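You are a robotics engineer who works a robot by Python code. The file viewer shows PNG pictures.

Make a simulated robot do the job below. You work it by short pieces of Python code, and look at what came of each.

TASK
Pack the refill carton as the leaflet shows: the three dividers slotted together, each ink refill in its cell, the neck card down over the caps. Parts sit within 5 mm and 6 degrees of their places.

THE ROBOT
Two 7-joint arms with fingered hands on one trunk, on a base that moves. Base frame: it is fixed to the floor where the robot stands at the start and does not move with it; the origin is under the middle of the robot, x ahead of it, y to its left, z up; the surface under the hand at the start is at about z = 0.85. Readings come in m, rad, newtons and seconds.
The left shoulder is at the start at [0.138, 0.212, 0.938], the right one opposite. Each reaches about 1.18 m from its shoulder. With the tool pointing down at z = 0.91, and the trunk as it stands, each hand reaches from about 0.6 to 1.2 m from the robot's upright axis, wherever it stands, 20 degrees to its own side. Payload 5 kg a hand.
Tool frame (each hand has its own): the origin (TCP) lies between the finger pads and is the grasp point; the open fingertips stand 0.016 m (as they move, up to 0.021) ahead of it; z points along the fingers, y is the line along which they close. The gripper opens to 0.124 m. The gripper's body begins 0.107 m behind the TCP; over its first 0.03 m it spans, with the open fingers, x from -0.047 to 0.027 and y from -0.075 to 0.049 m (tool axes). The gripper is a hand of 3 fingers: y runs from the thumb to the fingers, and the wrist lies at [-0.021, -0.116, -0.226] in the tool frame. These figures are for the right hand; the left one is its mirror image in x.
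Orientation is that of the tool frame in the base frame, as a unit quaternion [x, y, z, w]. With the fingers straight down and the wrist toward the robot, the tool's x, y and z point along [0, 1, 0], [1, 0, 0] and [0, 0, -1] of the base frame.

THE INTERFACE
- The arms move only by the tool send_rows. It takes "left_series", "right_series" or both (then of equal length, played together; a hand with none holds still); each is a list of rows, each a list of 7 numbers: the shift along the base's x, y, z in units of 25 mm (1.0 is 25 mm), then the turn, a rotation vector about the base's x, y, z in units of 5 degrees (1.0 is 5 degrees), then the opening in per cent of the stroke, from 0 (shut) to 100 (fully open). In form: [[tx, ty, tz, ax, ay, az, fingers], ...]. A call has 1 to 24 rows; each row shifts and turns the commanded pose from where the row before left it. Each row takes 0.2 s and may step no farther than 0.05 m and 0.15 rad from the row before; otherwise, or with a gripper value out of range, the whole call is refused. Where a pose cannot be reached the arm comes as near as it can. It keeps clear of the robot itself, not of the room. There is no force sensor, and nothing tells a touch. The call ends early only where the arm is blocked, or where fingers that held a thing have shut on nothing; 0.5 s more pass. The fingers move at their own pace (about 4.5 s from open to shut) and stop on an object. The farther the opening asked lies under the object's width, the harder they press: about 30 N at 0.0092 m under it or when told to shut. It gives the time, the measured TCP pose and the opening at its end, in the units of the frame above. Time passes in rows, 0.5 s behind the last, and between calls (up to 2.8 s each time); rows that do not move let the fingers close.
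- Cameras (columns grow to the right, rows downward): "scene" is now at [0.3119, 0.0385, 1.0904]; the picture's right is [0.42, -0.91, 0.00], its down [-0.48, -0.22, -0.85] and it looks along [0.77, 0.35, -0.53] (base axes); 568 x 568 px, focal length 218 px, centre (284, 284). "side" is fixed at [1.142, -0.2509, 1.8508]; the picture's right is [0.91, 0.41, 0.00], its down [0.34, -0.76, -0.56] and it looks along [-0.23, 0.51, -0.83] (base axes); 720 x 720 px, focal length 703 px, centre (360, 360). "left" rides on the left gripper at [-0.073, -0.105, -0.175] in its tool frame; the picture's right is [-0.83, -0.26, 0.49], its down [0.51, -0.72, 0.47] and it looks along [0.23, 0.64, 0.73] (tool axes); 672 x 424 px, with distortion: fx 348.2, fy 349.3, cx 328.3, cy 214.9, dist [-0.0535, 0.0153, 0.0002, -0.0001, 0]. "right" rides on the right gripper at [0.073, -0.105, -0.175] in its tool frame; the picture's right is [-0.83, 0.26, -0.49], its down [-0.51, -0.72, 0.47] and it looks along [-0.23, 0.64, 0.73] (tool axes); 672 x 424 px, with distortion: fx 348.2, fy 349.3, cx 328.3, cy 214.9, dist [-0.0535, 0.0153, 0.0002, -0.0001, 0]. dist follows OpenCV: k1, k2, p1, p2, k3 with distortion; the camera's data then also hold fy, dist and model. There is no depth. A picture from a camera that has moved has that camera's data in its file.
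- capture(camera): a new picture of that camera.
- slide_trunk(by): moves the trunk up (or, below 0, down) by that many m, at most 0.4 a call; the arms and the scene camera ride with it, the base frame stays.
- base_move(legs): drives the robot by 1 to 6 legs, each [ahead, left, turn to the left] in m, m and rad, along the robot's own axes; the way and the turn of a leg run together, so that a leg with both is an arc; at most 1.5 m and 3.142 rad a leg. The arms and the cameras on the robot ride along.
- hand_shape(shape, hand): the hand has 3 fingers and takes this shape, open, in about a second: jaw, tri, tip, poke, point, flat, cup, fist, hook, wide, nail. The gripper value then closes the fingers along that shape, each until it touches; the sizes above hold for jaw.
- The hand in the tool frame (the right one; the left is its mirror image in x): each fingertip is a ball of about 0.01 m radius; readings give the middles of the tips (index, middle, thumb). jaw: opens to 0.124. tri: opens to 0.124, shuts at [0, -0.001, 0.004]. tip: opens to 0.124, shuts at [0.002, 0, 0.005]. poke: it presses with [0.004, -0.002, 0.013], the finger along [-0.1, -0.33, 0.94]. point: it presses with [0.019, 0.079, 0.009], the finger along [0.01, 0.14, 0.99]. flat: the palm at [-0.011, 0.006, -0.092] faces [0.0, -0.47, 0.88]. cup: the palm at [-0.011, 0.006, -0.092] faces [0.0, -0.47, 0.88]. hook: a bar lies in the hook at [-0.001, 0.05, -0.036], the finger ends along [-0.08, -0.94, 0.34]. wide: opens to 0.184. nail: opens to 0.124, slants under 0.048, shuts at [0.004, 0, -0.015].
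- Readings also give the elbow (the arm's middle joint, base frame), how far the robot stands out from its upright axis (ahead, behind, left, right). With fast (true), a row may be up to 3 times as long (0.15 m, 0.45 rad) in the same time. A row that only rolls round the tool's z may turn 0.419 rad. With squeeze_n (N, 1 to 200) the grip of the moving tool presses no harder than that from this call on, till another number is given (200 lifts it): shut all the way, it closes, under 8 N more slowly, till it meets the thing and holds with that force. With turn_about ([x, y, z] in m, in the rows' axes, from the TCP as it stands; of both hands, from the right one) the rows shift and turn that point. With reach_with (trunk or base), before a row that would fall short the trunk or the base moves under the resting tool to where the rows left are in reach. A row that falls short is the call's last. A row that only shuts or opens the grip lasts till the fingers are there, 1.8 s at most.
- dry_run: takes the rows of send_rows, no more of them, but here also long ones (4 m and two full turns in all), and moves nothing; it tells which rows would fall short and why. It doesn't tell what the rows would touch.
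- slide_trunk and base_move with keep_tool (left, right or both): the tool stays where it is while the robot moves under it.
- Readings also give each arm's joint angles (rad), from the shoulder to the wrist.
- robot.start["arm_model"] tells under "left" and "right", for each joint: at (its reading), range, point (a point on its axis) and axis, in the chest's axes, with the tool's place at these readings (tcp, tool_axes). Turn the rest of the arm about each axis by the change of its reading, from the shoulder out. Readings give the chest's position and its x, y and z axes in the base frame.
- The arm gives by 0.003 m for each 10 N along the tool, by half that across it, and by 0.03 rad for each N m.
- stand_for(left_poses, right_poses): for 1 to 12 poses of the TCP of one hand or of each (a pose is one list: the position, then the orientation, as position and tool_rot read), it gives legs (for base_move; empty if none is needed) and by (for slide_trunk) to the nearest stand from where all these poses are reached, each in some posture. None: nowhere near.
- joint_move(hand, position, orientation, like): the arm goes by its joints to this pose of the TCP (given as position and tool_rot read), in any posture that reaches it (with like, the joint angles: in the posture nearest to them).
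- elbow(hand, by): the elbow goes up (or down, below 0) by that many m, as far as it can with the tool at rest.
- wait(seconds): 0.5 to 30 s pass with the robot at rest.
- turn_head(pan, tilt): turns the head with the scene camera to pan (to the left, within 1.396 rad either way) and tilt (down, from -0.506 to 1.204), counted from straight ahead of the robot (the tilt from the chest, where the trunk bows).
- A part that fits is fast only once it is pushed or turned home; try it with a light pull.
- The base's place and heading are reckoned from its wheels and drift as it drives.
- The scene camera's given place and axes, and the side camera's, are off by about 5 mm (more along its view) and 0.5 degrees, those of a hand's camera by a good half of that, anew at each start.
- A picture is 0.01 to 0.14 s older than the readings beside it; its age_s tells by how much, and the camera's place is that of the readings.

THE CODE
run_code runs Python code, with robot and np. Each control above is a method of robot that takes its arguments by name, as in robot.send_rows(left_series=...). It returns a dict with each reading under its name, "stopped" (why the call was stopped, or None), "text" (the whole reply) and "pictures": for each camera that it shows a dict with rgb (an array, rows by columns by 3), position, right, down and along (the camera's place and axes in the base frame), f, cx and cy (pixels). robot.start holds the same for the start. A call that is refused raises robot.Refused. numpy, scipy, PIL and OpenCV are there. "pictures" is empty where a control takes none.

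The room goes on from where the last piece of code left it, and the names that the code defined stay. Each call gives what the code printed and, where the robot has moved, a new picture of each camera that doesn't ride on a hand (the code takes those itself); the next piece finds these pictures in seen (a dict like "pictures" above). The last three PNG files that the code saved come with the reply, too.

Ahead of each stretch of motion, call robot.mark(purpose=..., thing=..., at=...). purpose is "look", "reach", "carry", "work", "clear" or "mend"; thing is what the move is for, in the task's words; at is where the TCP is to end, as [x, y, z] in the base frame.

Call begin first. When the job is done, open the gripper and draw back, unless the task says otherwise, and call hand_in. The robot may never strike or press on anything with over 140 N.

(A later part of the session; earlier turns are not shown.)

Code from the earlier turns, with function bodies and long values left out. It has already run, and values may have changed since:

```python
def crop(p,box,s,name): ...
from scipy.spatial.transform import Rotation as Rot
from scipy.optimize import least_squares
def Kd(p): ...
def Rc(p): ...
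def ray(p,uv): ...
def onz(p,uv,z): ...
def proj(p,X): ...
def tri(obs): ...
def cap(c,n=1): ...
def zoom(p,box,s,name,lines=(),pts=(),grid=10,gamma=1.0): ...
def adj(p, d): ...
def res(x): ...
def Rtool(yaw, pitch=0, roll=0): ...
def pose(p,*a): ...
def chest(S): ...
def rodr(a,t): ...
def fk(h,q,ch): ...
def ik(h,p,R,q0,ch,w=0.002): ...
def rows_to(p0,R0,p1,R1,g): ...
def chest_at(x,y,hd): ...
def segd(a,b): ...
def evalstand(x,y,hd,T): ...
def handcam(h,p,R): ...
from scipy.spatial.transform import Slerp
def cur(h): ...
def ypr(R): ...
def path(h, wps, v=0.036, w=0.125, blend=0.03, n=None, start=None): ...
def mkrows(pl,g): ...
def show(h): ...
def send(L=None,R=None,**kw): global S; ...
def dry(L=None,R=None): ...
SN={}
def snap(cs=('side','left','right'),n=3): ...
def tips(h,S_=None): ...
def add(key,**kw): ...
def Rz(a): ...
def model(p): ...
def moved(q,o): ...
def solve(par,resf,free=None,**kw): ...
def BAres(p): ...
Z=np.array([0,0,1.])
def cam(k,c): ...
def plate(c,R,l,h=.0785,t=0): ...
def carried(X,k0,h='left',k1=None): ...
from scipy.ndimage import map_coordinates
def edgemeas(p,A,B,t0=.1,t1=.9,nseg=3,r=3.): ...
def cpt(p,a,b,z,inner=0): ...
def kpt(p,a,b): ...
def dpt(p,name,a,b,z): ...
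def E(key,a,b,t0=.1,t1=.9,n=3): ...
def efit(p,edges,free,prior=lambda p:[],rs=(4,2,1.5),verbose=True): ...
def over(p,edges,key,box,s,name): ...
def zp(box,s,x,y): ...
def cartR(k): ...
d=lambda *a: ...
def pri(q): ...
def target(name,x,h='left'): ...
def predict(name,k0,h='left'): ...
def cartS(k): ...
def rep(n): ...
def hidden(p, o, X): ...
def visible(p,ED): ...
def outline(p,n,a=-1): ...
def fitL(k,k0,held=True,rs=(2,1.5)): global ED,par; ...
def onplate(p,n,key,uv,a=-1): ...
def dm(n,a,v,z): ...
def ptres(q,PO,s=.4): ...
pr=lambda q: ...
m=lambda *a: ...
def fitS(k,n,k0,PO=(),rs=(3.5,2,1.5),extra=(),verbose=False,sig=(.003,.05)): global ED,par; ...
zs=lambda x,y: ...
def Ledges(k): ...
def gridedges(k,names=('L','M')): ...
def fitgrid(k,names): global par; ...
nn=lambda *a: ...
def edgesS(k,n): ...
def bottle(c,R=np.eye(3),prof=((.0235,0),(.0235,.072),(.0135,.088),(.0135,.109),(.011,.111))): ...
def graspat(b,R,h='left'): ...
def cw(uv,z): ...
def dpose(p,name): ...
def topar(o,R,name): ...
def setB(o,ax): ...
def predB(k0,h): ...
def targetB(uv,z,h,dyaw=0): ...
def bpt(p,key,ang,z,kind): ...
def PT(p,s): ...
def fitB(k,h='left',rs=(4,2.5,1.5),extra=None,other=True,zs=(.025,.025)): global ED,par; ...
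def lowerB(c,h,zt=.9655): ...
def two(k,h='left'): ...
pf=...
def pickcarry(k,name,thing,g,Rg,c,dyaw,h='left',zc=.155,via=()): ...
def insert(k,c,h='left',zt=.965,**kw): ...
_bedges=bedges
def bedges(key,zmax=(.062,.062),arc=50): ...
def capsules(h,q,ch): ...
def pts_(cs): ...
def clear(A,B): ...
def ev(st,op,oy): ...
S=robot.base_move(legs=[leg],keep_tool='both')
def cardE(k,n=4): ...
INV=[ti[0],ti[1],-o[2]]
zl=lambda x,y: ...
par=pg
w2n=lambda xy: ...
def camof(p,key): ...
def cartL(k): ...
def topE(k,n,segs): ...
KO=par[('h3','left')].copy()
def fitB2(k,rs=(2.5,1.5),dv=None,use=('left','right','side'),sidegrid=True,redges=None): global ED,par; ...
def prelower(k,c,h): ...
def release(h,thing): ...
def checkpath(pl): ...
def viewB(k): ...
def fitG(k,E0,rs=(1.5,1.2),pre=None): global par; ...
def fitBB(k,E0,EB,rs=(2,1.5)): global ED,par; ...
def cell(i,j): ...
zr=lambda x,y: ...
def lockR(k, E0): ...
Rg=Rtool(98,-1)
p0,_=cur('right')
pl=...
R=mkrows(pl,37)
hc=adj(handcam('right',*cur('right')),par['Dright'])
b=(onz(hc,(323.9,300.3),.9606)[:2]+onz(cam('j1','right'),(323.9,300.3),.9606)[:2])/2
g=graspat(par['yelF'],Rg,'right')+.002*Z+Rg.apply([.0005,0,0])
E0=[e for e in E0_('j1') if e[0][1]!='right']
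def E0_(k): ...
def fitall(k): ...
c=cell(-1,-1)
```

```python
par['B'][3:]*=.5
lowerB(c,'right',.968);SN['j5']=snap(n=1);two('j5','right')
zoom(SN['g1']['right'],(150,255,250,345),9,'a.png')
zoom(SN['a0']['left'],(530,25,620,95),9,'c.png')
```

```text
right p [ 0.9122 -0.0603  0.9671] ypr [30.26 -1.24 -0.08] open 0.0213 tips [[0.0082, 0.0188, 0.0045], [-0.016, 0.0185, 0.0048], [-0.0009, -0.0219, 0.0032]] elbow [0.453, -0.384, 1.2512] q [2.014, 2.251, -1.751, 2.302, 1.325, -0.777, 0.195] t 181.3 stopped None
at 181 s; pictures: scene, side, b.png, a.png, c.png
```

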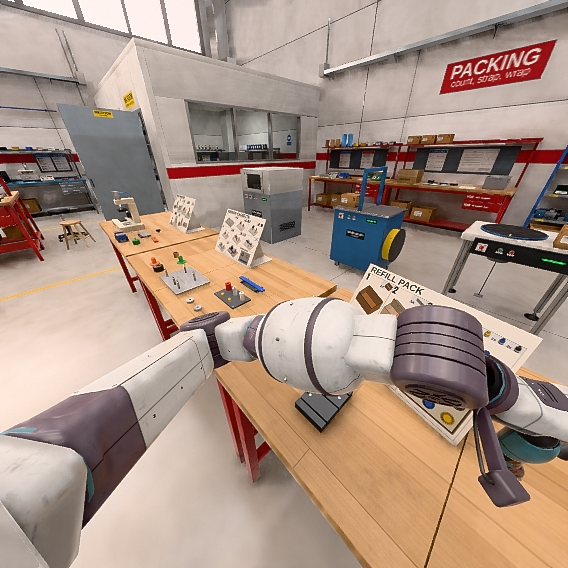

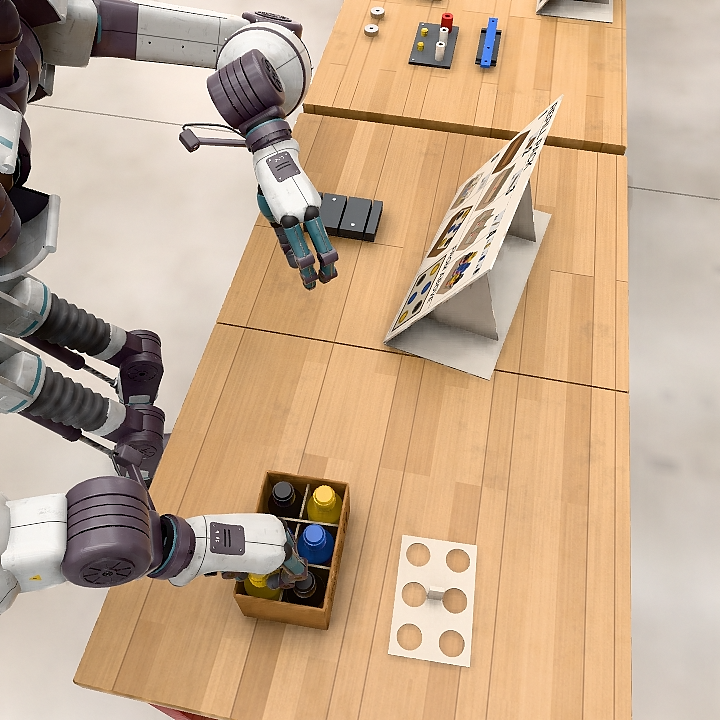

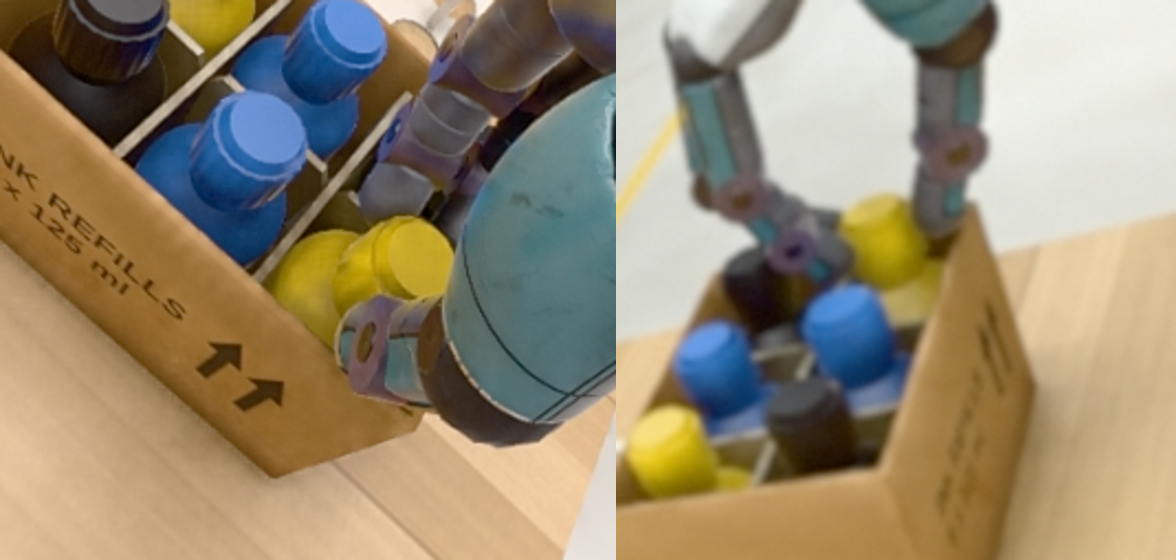

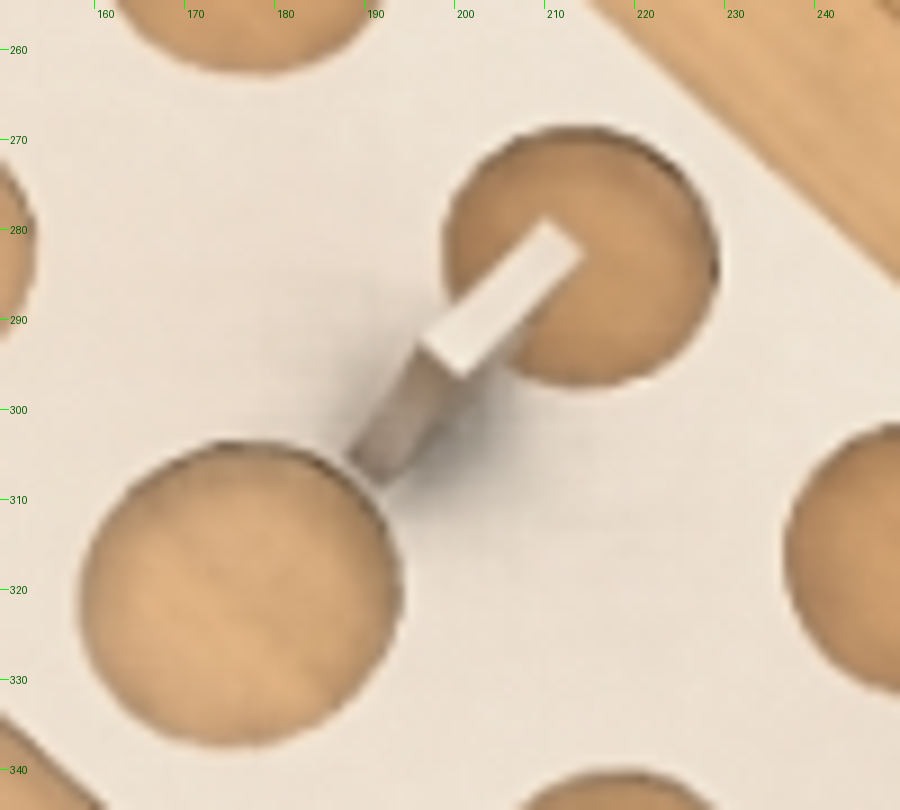

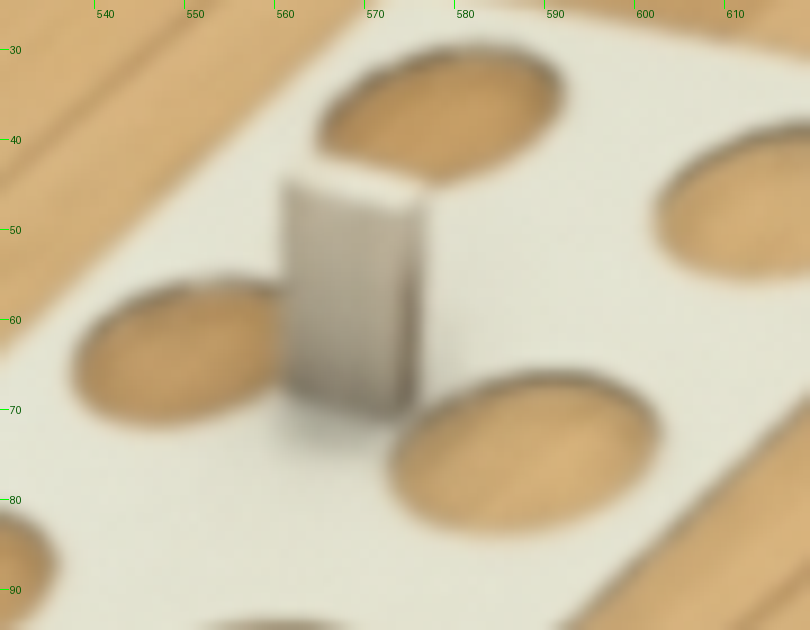

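```python
release('right','second yellow ink refill')
cr=moved(cam('g1','right'),INV);cl=moved(cam('a0','left'),INV)
k=par['card'];tok=lambda X:(Rz(-k[2])@(X-[k[0],k[1],.8497]))*1000
za=lambda x,y:zp((150,255),9,x,y);zc=lambda x,y:zp((530,25),9,x,y)
for a,b in (((547,216),(281,176)),((419,342),(402,212)),((463,377),(431,190))): print(tok(tri([(cr,za(*a)),(cl,zc(*b))])[0]).round(1))
for a in ((547,216),(586,252),(419,342),(463,377)): print('top',tok(onz(cr,za(*a),.8497+.04)).round(1))
for a in ((347,457),(386,490)): print('foot',tok(onz(cr,za(*a),.8517)).round(1))
Q=np.array([tok(onz(cr,za(*a),.8517))[:2] for a in ((79,600),(245,439),(404,590),(235,747),(125,485),(355,482))])
s=least_squares(lambda x:np.linalg.norm(Q-x[:2],axis=1)-x[2],[-28,0,17]);print('hole',s.x)
SN['k0']=snap(n=3)
caps=[l for i in (-1,1) for j in (-1,0,1) for l in bottle(cw([i*.0285,j*.057],.0043),prof=pf[2:])]
par[('k0','right')]=par[('j4','right')]
zoom(cam('k0','right'),(60,110,400,424),3,'a.png',lines=caps,grid=20,gamma=.7)
```

```text
right p [ 0.9115 -0.0601  0.9998] ypr [30.26 -1.45 -0.22] open 0.0408 tips [[0.008, 0.0298, 0.0049], [-0.0148, 0.0296, 0.0054], [-0.0011, -0.0308, 0.0035]] elbow [0.4503, -0.3804, 1.255] q [2.016, 2.262, -1.672, 2.313, 1.389, -0.836, 0.178] t 183.4 stopped None
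[ 9.5  3.  44.7]
[-10.    3.   43.6]
[-9.6 -3.1 42.6]
top [11.9  3.5 40. ]
top [11.8 -2.5 40. ]
top [-8.5  3.3 40. ]
top [-8.1 -2.8 40. ]
foot [-9.4  2.7  2. ]
foot [-9.2 -3.2  2. ]
hole [-28.1738   0.2875  17.5121]
at 183 s; pictures: scene, side, a.png
```

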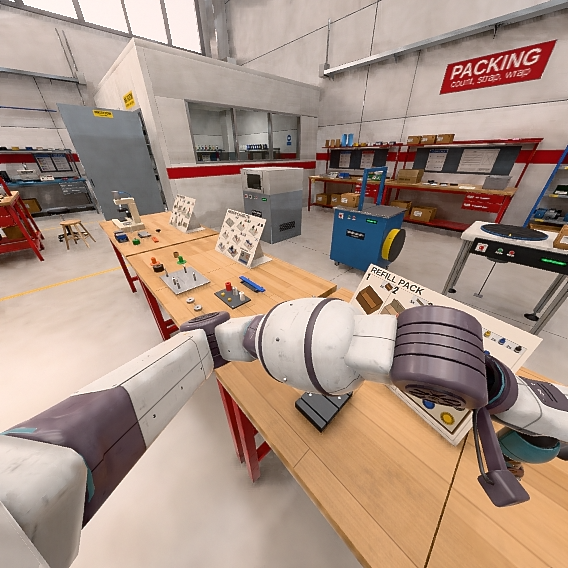

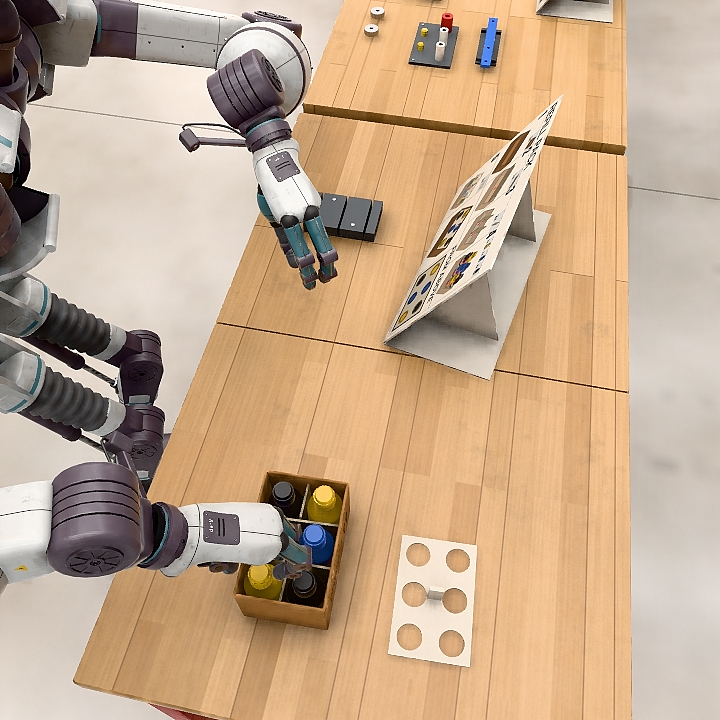

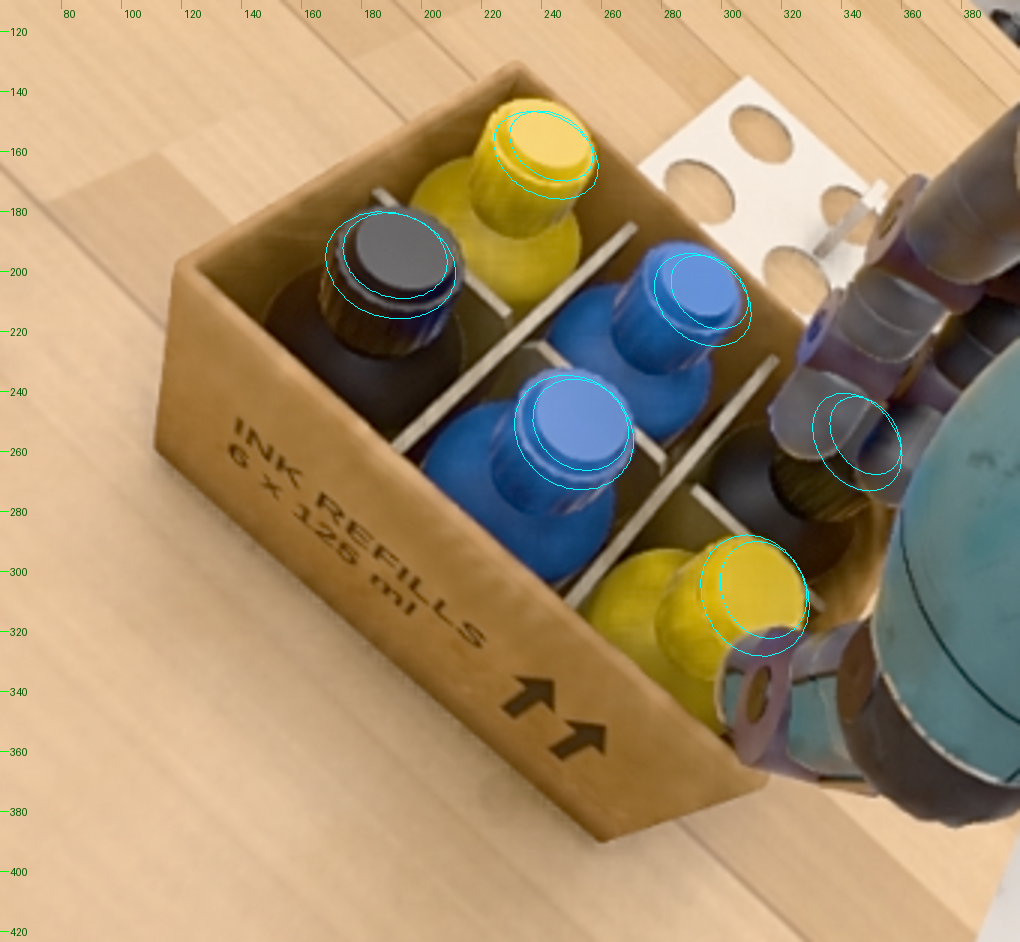

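```python
ky=np.degrees(par['card'][2]);Rg=Rtool(ky+90,-1.2);g=np.r_[par['card'][:2],.8497+.040]-Rg.apply([-.004,-.001,0])
robot.mark(purpose='reach',thing='neck card',at=g.tolist())
p0,R0=cur('right');sl=Slerp([0,1],Rot.concatenate([R0,Rg]))
pl=path('right',[(p0+[.035,.012,.015],sl(.15)),(g+[-.02,-.005,.11],Rg),(g+.028*Z,None)],v=.034,w=.12,blend=.03);R=mkrows(pl,np.maximum(np.linspace(33,0,len(pl)-1),16))
if checkpath(pl+[(g,Rg)]) and dry(R=R+[rows_to(*pl[-1],g,Rg,16)]):
    send(R=R);cap('side',4);SN['k1']=snap(n=3)
    def cardlines(o,R):
        t=np.linspace(0,2*np.pi,25);f=lambda P:o+np.array(P)@R.T
        return [f([[a*.0541,b*.083,.002] for a,b in((1,1),(1,-1),(-1,-1),(-1,1),(1,1))]),f([[a*.01,b*.003,.0437] for a,b in((1,1),(1,-1),(-1,-1),(-1,1),(1,1))])]+[f(np.c_[i*.0284+.0175*np.cos(t),j*.057+.0175*np.sin(t),0*t+.002]) for i in(-1,1) for j in(-1,0,1)]
    CL=cardlines(np.r_[par['card'][:2],.8497],Rz(par['card'][2]))
    zoom(cam('k1','right'),(150,170,430,424),3,'a.png',lines=CL,pts=list(tips('right')),grid=20)
    par[('k1','left')]=KO.copy()
    zoom(cam('k1','left'),(310,80,555,240),4,'b.png',lines=CL[:2]+caps,pts=list(tips('right')),grid=20)
```

```text
clear: other arm 0.212 leaflet 0.288 err -0.0000
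17 rows: every row is in reach
right p [1.1231 0.0301 0.9147] ypr [106.21  -1.05   0.08] open 0.0185 tips [[0.0092, 0.0188, 0.0049], [-0.0153, 0.0191, 0.0046], [-0.0004, -0.0196, 0.0043]] elbow [0.7849, -0.2476, 1.2484] q [1.972, 1.489, -1.798, 1.377, 2.313, -1.239, -1.573] t 187.1 stopped None
at 187 s; pictures: scene, side, a.png, b.png
```

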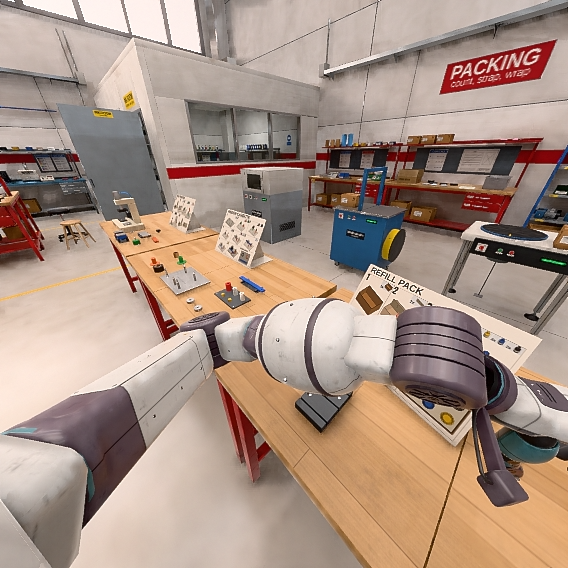

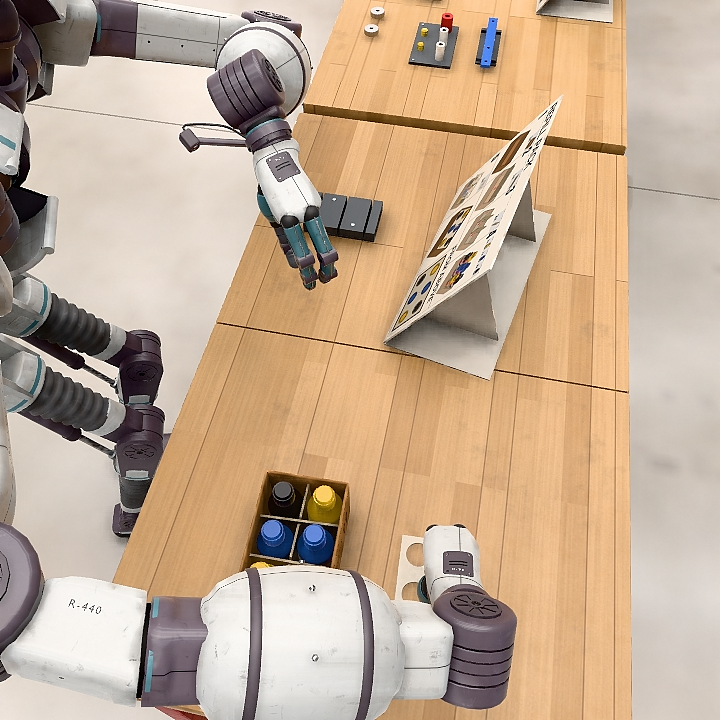

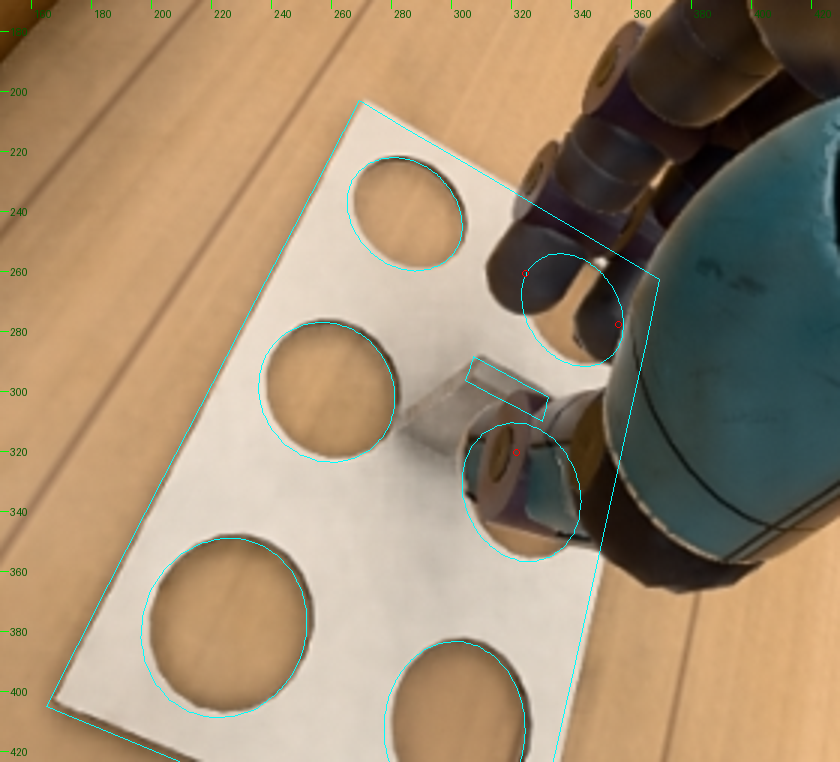

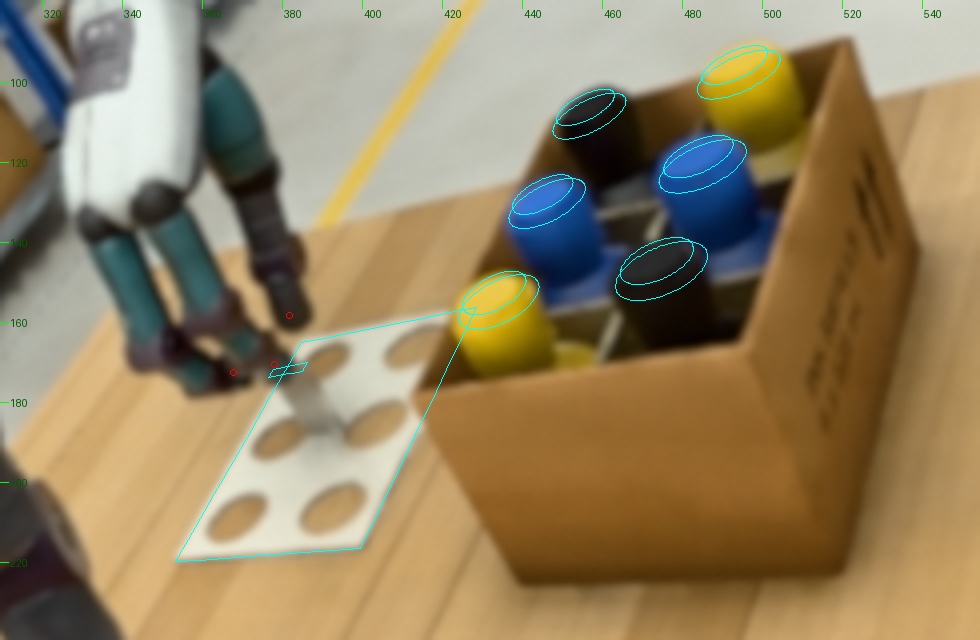

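```python
def Kpt(p,kind,*a):
    o,R=dpose(p,'K');kd=p['kd'] # half width, half length, hole u, hole v, hole r, thickness
    if kind=='o': return o+R@[a[0]*kd[0],a[1]*kd[1],a[2]*kd[5]]
    t=np.radians(a[2]);return o+R@[a[0]*kd[2]+kd[4]*1.01*np.cos(t),a[1]*kd[3]+kd[4]*1.01*np.sin(t),a[3]*kd[5]]
def PT(p,s): return {'c':cpt,'k':kpt,'d':dpt,'b':bpt,'K':Kpt}[s[0]](p,*s[1:])
ko=lambda *a:('K','o')+a
def holeE(k,i,j,angs=range(0,360,40),z=1): return [E(k,('K','h',i,j,a-10,z),('K','h',i,j,a+10,z),0,1,1) for a in angs]
par['kd']=np.array([.054,.0827,.0284,.0568,.0175,.002]);kd0=par['kd'].copy()
par['K']=topar(np.r_[par['card'][:2],.8497],Rz(par['card'][2]),'K');K0=par['K'].copy()
hc=handcam('right',*cur('right'));hc['rgb']=SN['k1']['right']['rgb'];SN['k1s']={'right':hc,'S':SN['k1']['S']};kr=('k1s','right')
def cardR(kr): return [E(kr,ko(-1,1,1),ko(-1,-1,1),n=4),E(kr,ko(-1,1,1),ko(1,1,1),.05,.45,2),E(kr,ko(-1,-1,1),ko(1,-1,1),.03,.25,1),E(kr,ko(1,1,1),ko(1,-1,1),.6,.75,1)]+holeE(kr,-1,1)+holeE(kr,-1,0)+holeE(kr,-1,-1)+holeE(kr,1,-1,(0,45,90,135,180))
par[kr]=np.zeros(6)
par,sd=efit(par,cardR(kr),['K','kd'],lambda q:np.r_[(q['K']-K0)/[.003,.003,.0015,.005,.005,.02],(q['kd']-kd0)/.0002],rs=(4,2,1.5),verbose=False)
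print((par['K']-K0)[:3]*1000,np.degrees((par['K']-K0)[3:]),par['kd'])
o,R=dpose(par,'K');p0,R0=cur('right');print('tab top in tool',R0.inv().apply(o+R@[0,0,.0437]-p0))
def capfit(key,i,j):
    c_=camof(par,key);g_=c_['rgb'].astype(float);t=np.linspace(0,2*np.pi,48,endpoint=False);best=[]
    for du in np.arange(-.005,.0051,.0003):
        for dv in np.arange(-.005,.0051,.0003):
            o=cw([i*.0284+du,j*.0568+dv],.1152);f=lambda r:proj(c_,o+np.c_[r*np.cos(t),r*np.sin(t),0*t])
            a,b=f(.0103),f(.0127);v=lambda uv:map_coordinates(g_.sum(2),[uv[:,1],uv[:,0]],order=1)
            best.append(((v(a)-v(b)).mean(),du,dv))
    return np.array(max(best)[1:])
CAP={}
for (i,j),k_ in {(1,1):'k1',(1,0):'k1',(-1,1):'k1',(-1,0):'k1',(1,-1):'j3'}.items(): CAP[i,j]=capfit((k_,'side'),i,j)
print({k_:(v*1000).round(1) for k_,v in CAP.items()})
E0=[e for e in E0_('k0') if e[0][1]!='side']+cartS(('k0','side'))[:3];lockR('k0',E0);fitG('k0',E0)
print({(i,j):(capfit(('k0','right'),i,j)*1000).round(1) for i,j in ((1,1),(1,0),(-1,1),(-1,0),(-1,-1))})
```

```text
[2.1671 0.5618 0.3546] [-0.1034  0.0043 -0.1095] [0.0541 0.0827 0.0284 0.0568 0.0173 0.002 ]
tab top in tool [-0.0035  0.0017  0.021 ]
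{(1, 1): array([1. , 3.4]), (1, 0): array([-1.4,  3.4]), (-1, 1): array([ 1.6, -0.5]), (-1, 0): array([-0.2,  0.7]), (1, -1): array([-2. , -1.7])}
lock [107.1875  -0.0002  -0.0018]
cart [ 0.9289 -0.0013] 15.43 [ 0.0011  0.0011 -0.0013  0.0009  0.0018 -0.0015]
L mm [0.6 0.2 4.4] deg [-0.    0.11 -0.95]
M mm [  0.  -28.3   4.3] deg [ 0.05 -0.   -0.49]
N mm [ 1.  28.7  4.3] deg [-0.1  -0.    1.63]
{(1, 1): array([3.1, 2.8]), (1, 0): array([1.3, 2.8]), (-1, 1): array([ 3.7, -0.5]), (-1, 0): array([2.5, 0.1]), (-1, -1): array([-0.5, -1.7])}
at 187 s; pictures: none, as the robot has not moved
```

```python
zoom(SN['h1']['right'],(275,270,345,335),12,'a.png',gamma=.8)
zoom(SN['j1']['side'],(245,470,350,610),7,'b.png',gamma=.8)
zoom(SN['h4']['right'],(140,310,280,424),7,'c.png',gamma=.7)
```

```text
at 187 s; pictures: a.png, b.png, c.png
```

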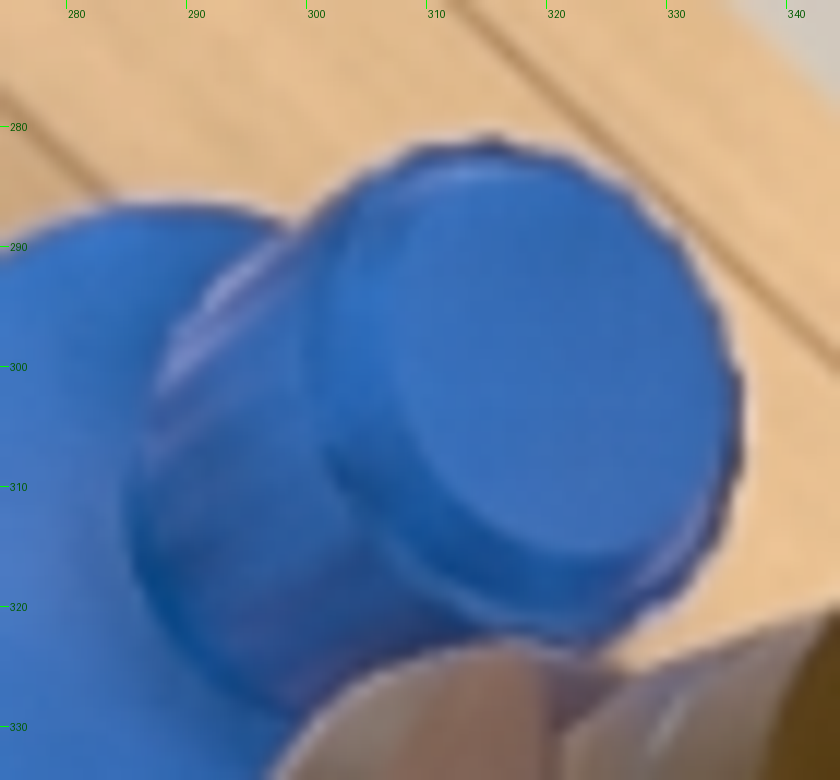

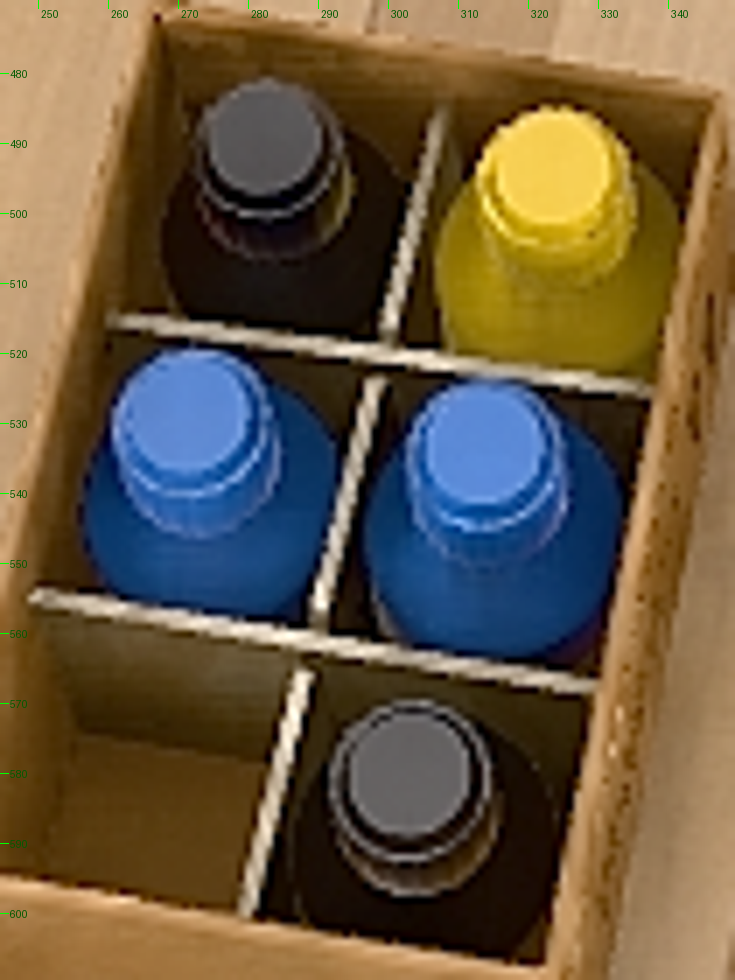

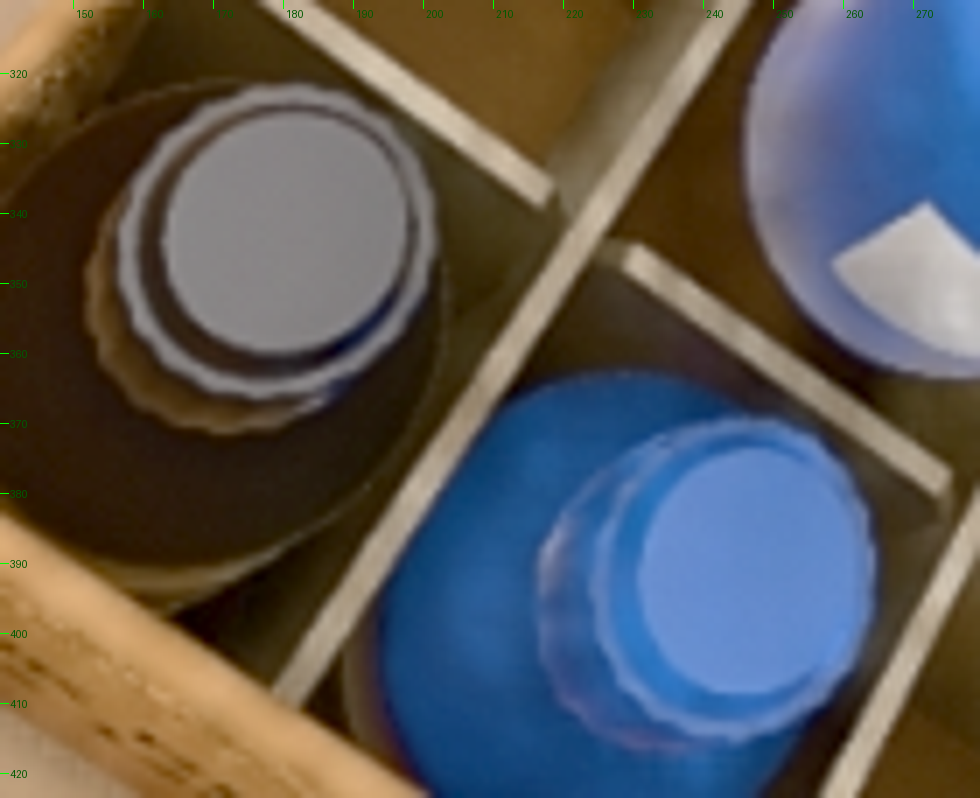

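```python
o,R=dpose(par,'K');top=o+R@[0,0,.0437];g=top-Rg.apply([-.0035,-.0003,-.0042]);print(g)
send(R=mkrows(path('right',[(g,Rg)],v=.009),16)+[[0]*6+[0],[0]*6+[0]],squeeze_n=12)
SN['k2']=snap(('right',),2)
def fitK(k,ED_,sig=(.003,.003,.002,.03,.03,.04),rs=(5,3,1.5)):
    global par
    K0=par['K'].copy()
    par,sd=efit(par,ED_,['K'],lambda q:(q['K']-K0)/sig,rs=rs,verbose=False);rep('K');print('change',((par['K']-K0)[:3]*1000).round(1),np.degrees((par['K']-K0)[3:]).round(2),'sd',(sd['K'][:3]*1000).round(2),np.degrees(sd['K'][3:]).round(2))
def rigid(k):
    hc=handcam('right',*cur('right'));hc['rgb']=SN[k]['right']['rgb'];SN[k]['right']=hc;par[(k,'right')]=np.zeros(6)
rigid('k2');fitK('k2',cardR(('k2','right')))
zoom(cam('k2','right'),(130,150,430,424),3,'a.png',lines=cardlines(*dpose(par,'K')),pts=list(tips('right')),grid=20)
```

```text
[1.1228 0.0328 0.8896]
right p [1.1218 0.0341 0.8921] ypr [106.21  -1.15  -0.05] open 0.0018 tips [[0.0079, 0.0118, 0.0056], [-0.0162, 0.0114, 0.0036], [-0.0006, -0.0098, 0.0037]] elbow [0.7881, -0.24, 1.2485] q [1.93, 1.475, -1.805, 1.368, 2.332, -1.199, -1.602] t 189.9 stopped None
K mm [199.4 -16.1   2.1] deg [-0.43 -0.3   4.76]
change [-0.1  3.   1.7] [-0.33 -0.3   3.98] sd [0.09 0.14 0.24] [0.18 0.24 0.07]
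at 190 s; pictures: scene, side, a.png
```

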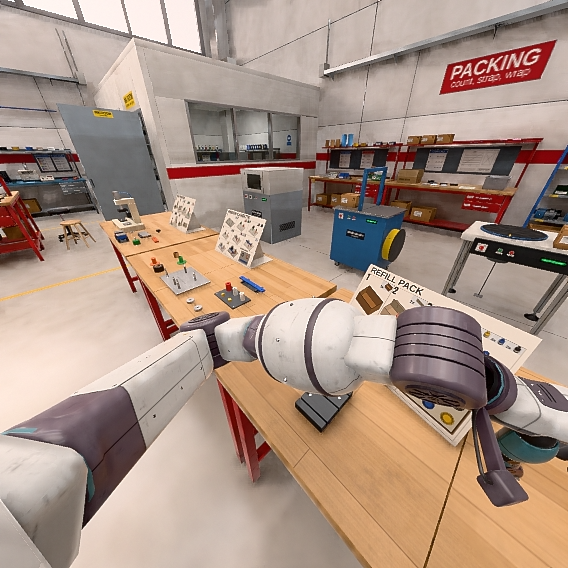

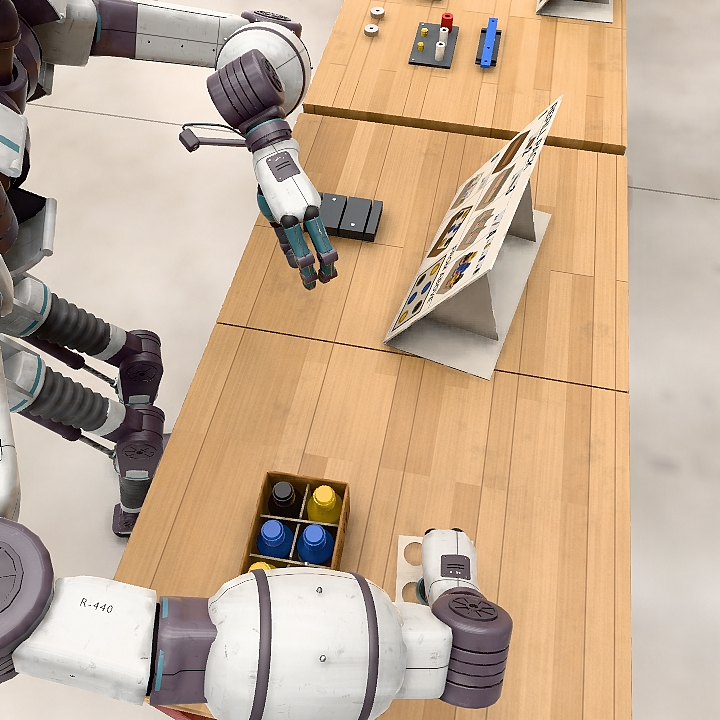

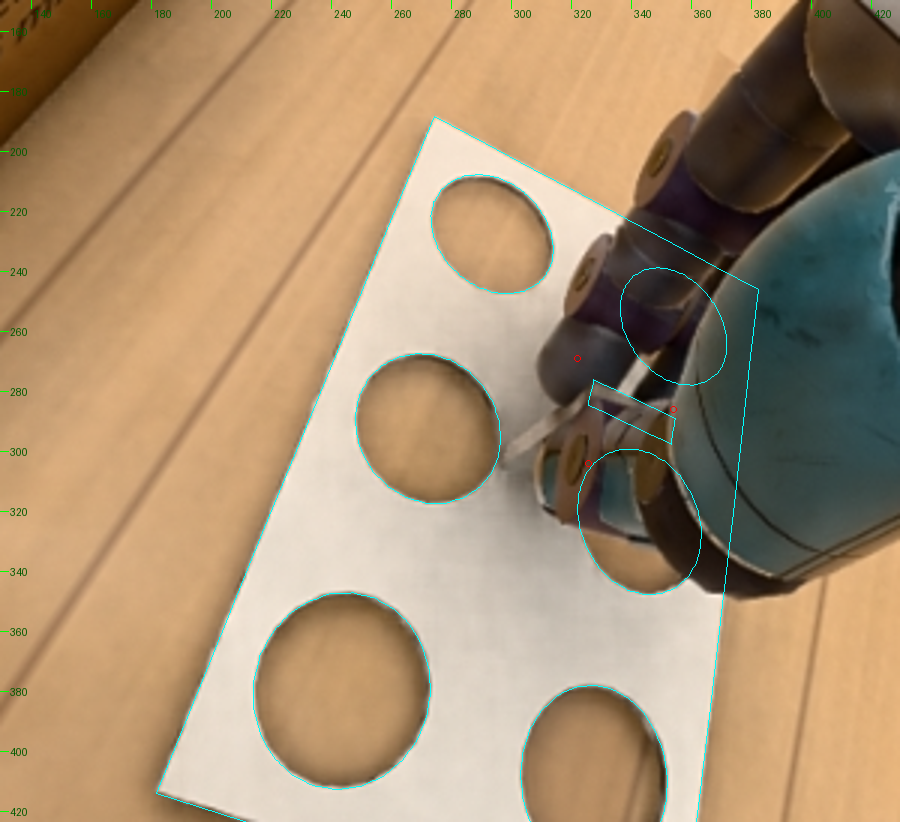

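```python
robot.mark(purpose='carry',thing='neck card',at=cw([0,0],.128).tolist())
send(R=[[0,0,z/.025,0,0,0,0] for z in (.004,.008,.014,.022,.028,.028,.022,.014,.006)])
SN['k3']=snap(('right','left'),2);rigid('k3');par['K']=predict('K','k2','right');fitK('k3',cardR(('k3','right')))
zoom(cam('k3','right'),(130,150,430,424),2.5,'a.png',lines=cardlines(*dpose(par,'K')),pts=list(tips('right')),grid=20)
par[('k3','left')]=KO.copy()
zoom(cam('k3','left'),(270,30,480,190),4,'b.png',lines=cardlines(*dpose(par,'K'))[:2],grid=20)
```

```text
right p [1.1198 0.0339 1.0386] ypr [106.21  -1.15  -0.05] open 0.0018 tips [[0.0079, 0.0118, 0.0056], [-0.0162, 0.0114, 0.0036], [-0.0011, -0.0101, 0.003]] elbow [0.7719, -0.259, 1.265] q [2.039, 1.527, -1.6, 1.428, 2.224, -1.428, -1.391] t 192.2 stopped None
K mm [194.4 -13.8 151.4] deg [ 0.83  4.09 97.38]
change [-3.   1.9  2.9] [1.41 3.99 2.62] sd [0.3  0.58 1.09] [0.55 0.72 0.32]
at 192 s; pictures: scene, side, a.png, b.png
```

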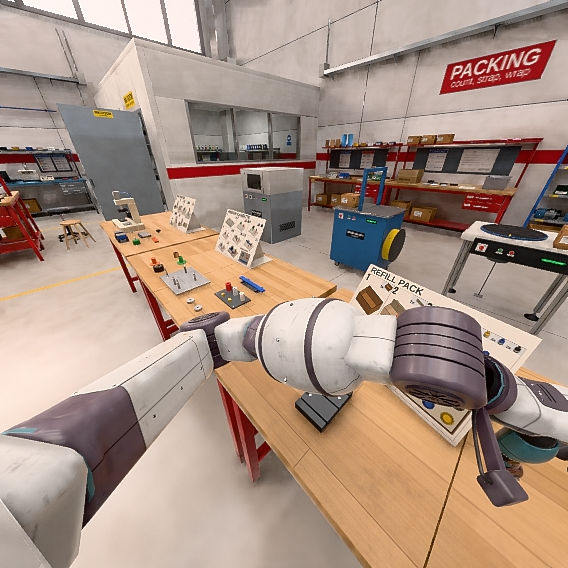

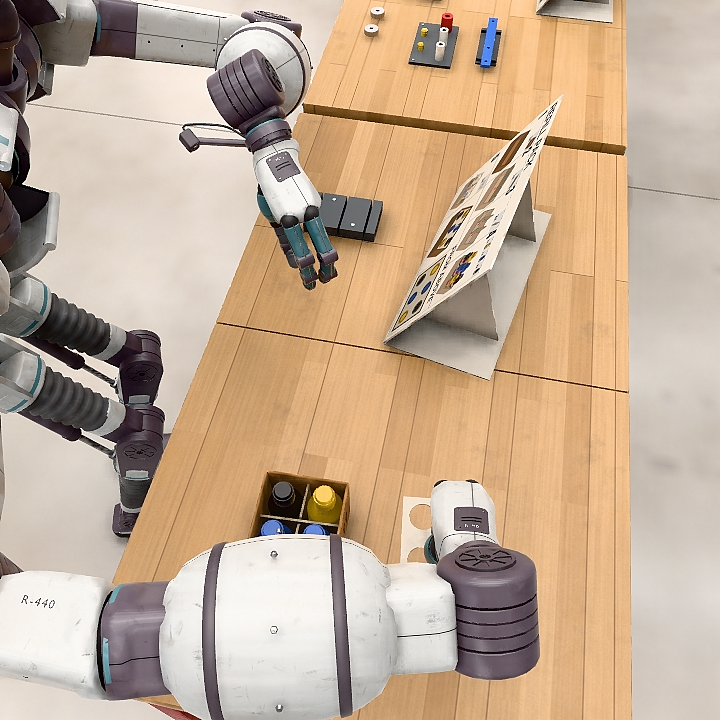

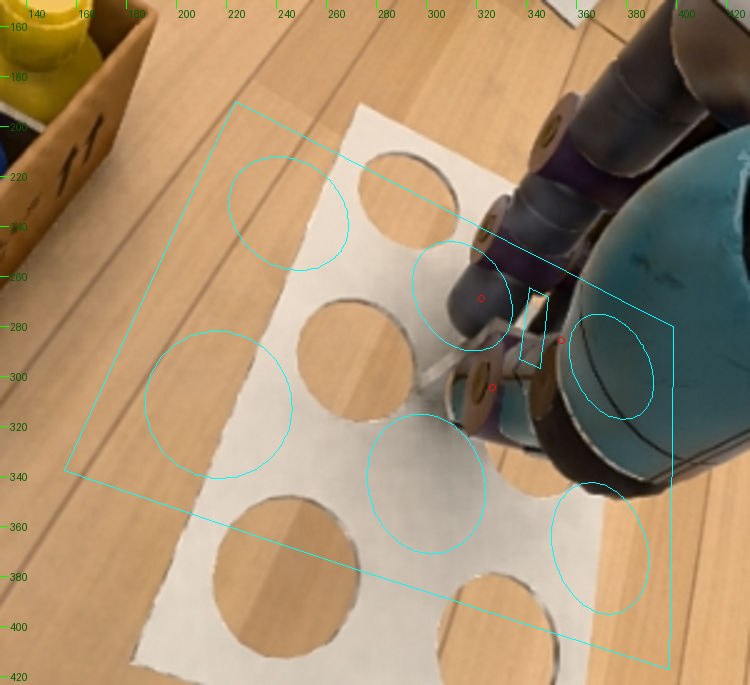

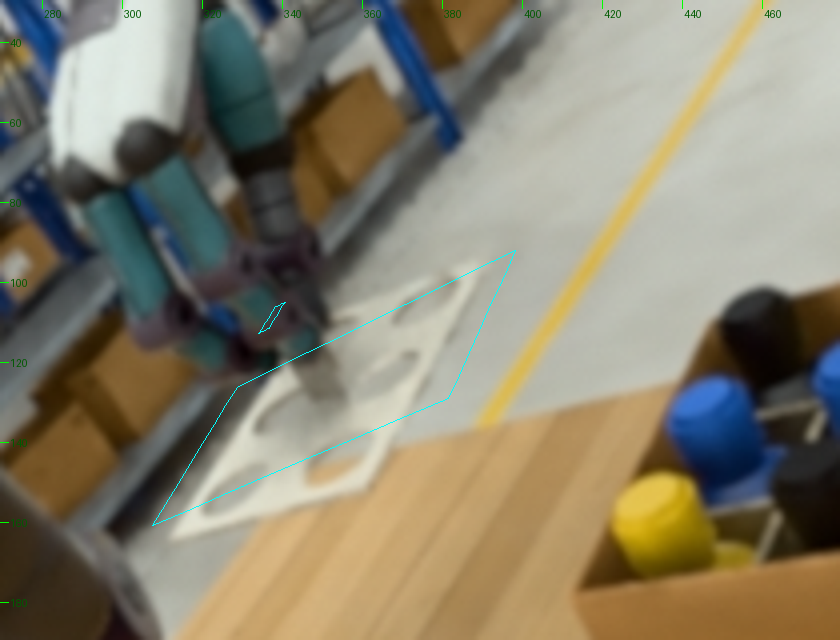

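```python
def predict(name,k0,h='left'):
    o,R=dpose(par,name);S0=SN[k0]['S'];dR=Rot.from_quat(S[h+'_tool_rot'])*Rot.from_quat(S0[h+'_tool_rot']).inv()
    return topar(carried(o,k0,h),dR.as_matrix()@R,name)
par['K']=np.r_[np.array([199.4,-16.1,2.1])/1000,np.radians([-.43,-.3,4.76])];par['K']=predict('K','k2','right')
fitK('k3',cardR(('k3','right')))
assert np.abs(np.degrees(par['K'][3:])-[0,0,4.7]).max()<2.5
tp,tR=target('K',[0,.0003,.128,0,0,-.008],'right');print(tp,ypr(tR))
pl=path('right',[(tp+[.012,.002,.022],tR),(tp,None)],v=.03,blend=.015);R=mkrows(pl,0)
if checkpath(pl) and dry(R=R):
    send(R=R);SN['k4']=snap(n=3);rigid('k4');par['K']=predict('K','k3','right');fitK('k4',cardR(('k4','right')),rs=(2.5,1.5))
    CAPS={(1,1):(1.3,2.7),(1,0):(-.8,2.7),(-1,1):(2,-.9),(-1,0):(.4,0),(1,-1):(-1.7,-2.4),(-1,-1):(-1.8,-1.5)}
    capc=lambda i,j:np.array([i*.0284,j*.0568])+np.array(CAPS[i,j])/1000
    caps=[l for i,j in CAPS for l in bottle(cw(capc(i,j),.0043),prof=((.0113,.1125),))]
    rim=[[cpt(par,a,b,1) for a,b in((1,1),(1,-1),(-1,-1),(-1,1),(1,1))]]
    zoom(cam('k4','right'),(110,150,410,424),3.5,'a.png',lines=cardlines(*dpose(par,'K'))[:1]+caps+rim,grid=20)
    par[('k4','left')]=KO.copy()
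    zoom(cam('k4','left'),(370,50,555,240),5,'b.png',lines=cardlines(*dpose(par,'K'))[:1],grid=20)
    zoom(cam('k4','side'),(230,445,370,560),7,'c.png',lines=cardlines(*dpose(par,'K')),grid=20)
```

```text
K mm [197.7 -16.5 148.8] deg [-1.72 -0.91  4.67]
change [ 0.3 -0.7  0.2] [-1.29 -0.61 -0.09] sd [0.09 0.15 0.25] [0.18 0.23 0.07]
[ 0.9255 -0.0032  1.0178] [101.0489  -2.8422   0.9046]
clear: other arm 0.167 leaflet 0.277 err -0.0000
10 rows: every row is in reach
right p [ 0.9278 -0.0023  1.0148] ypr [101.11  -2.77   1.23] open 0.0004 tips [[0.0079, 0.0118, 0.0056], [-0.0162, 0.0114, 0.0036], [-0.0012, -0.0101, 0.0041]] elbow [0.6033, -0.3566, 1.261] q [1.997, 1.936, -1.618, 1.972, 2.211, -1.255, -1.241] t 194.7 stopped None
K mm [  2.4   0.8 124.4] deg [ 0.59 -0.16 -0.6 ]
change [ 0.2  0.2 -0.6] [ 0.64 -0.49 -0.21] sd [0.11 0.16 0.27] [0.19 0.27 0.08]
at 195 s; pictures: scene, side, a.png, b.png, c.png
```

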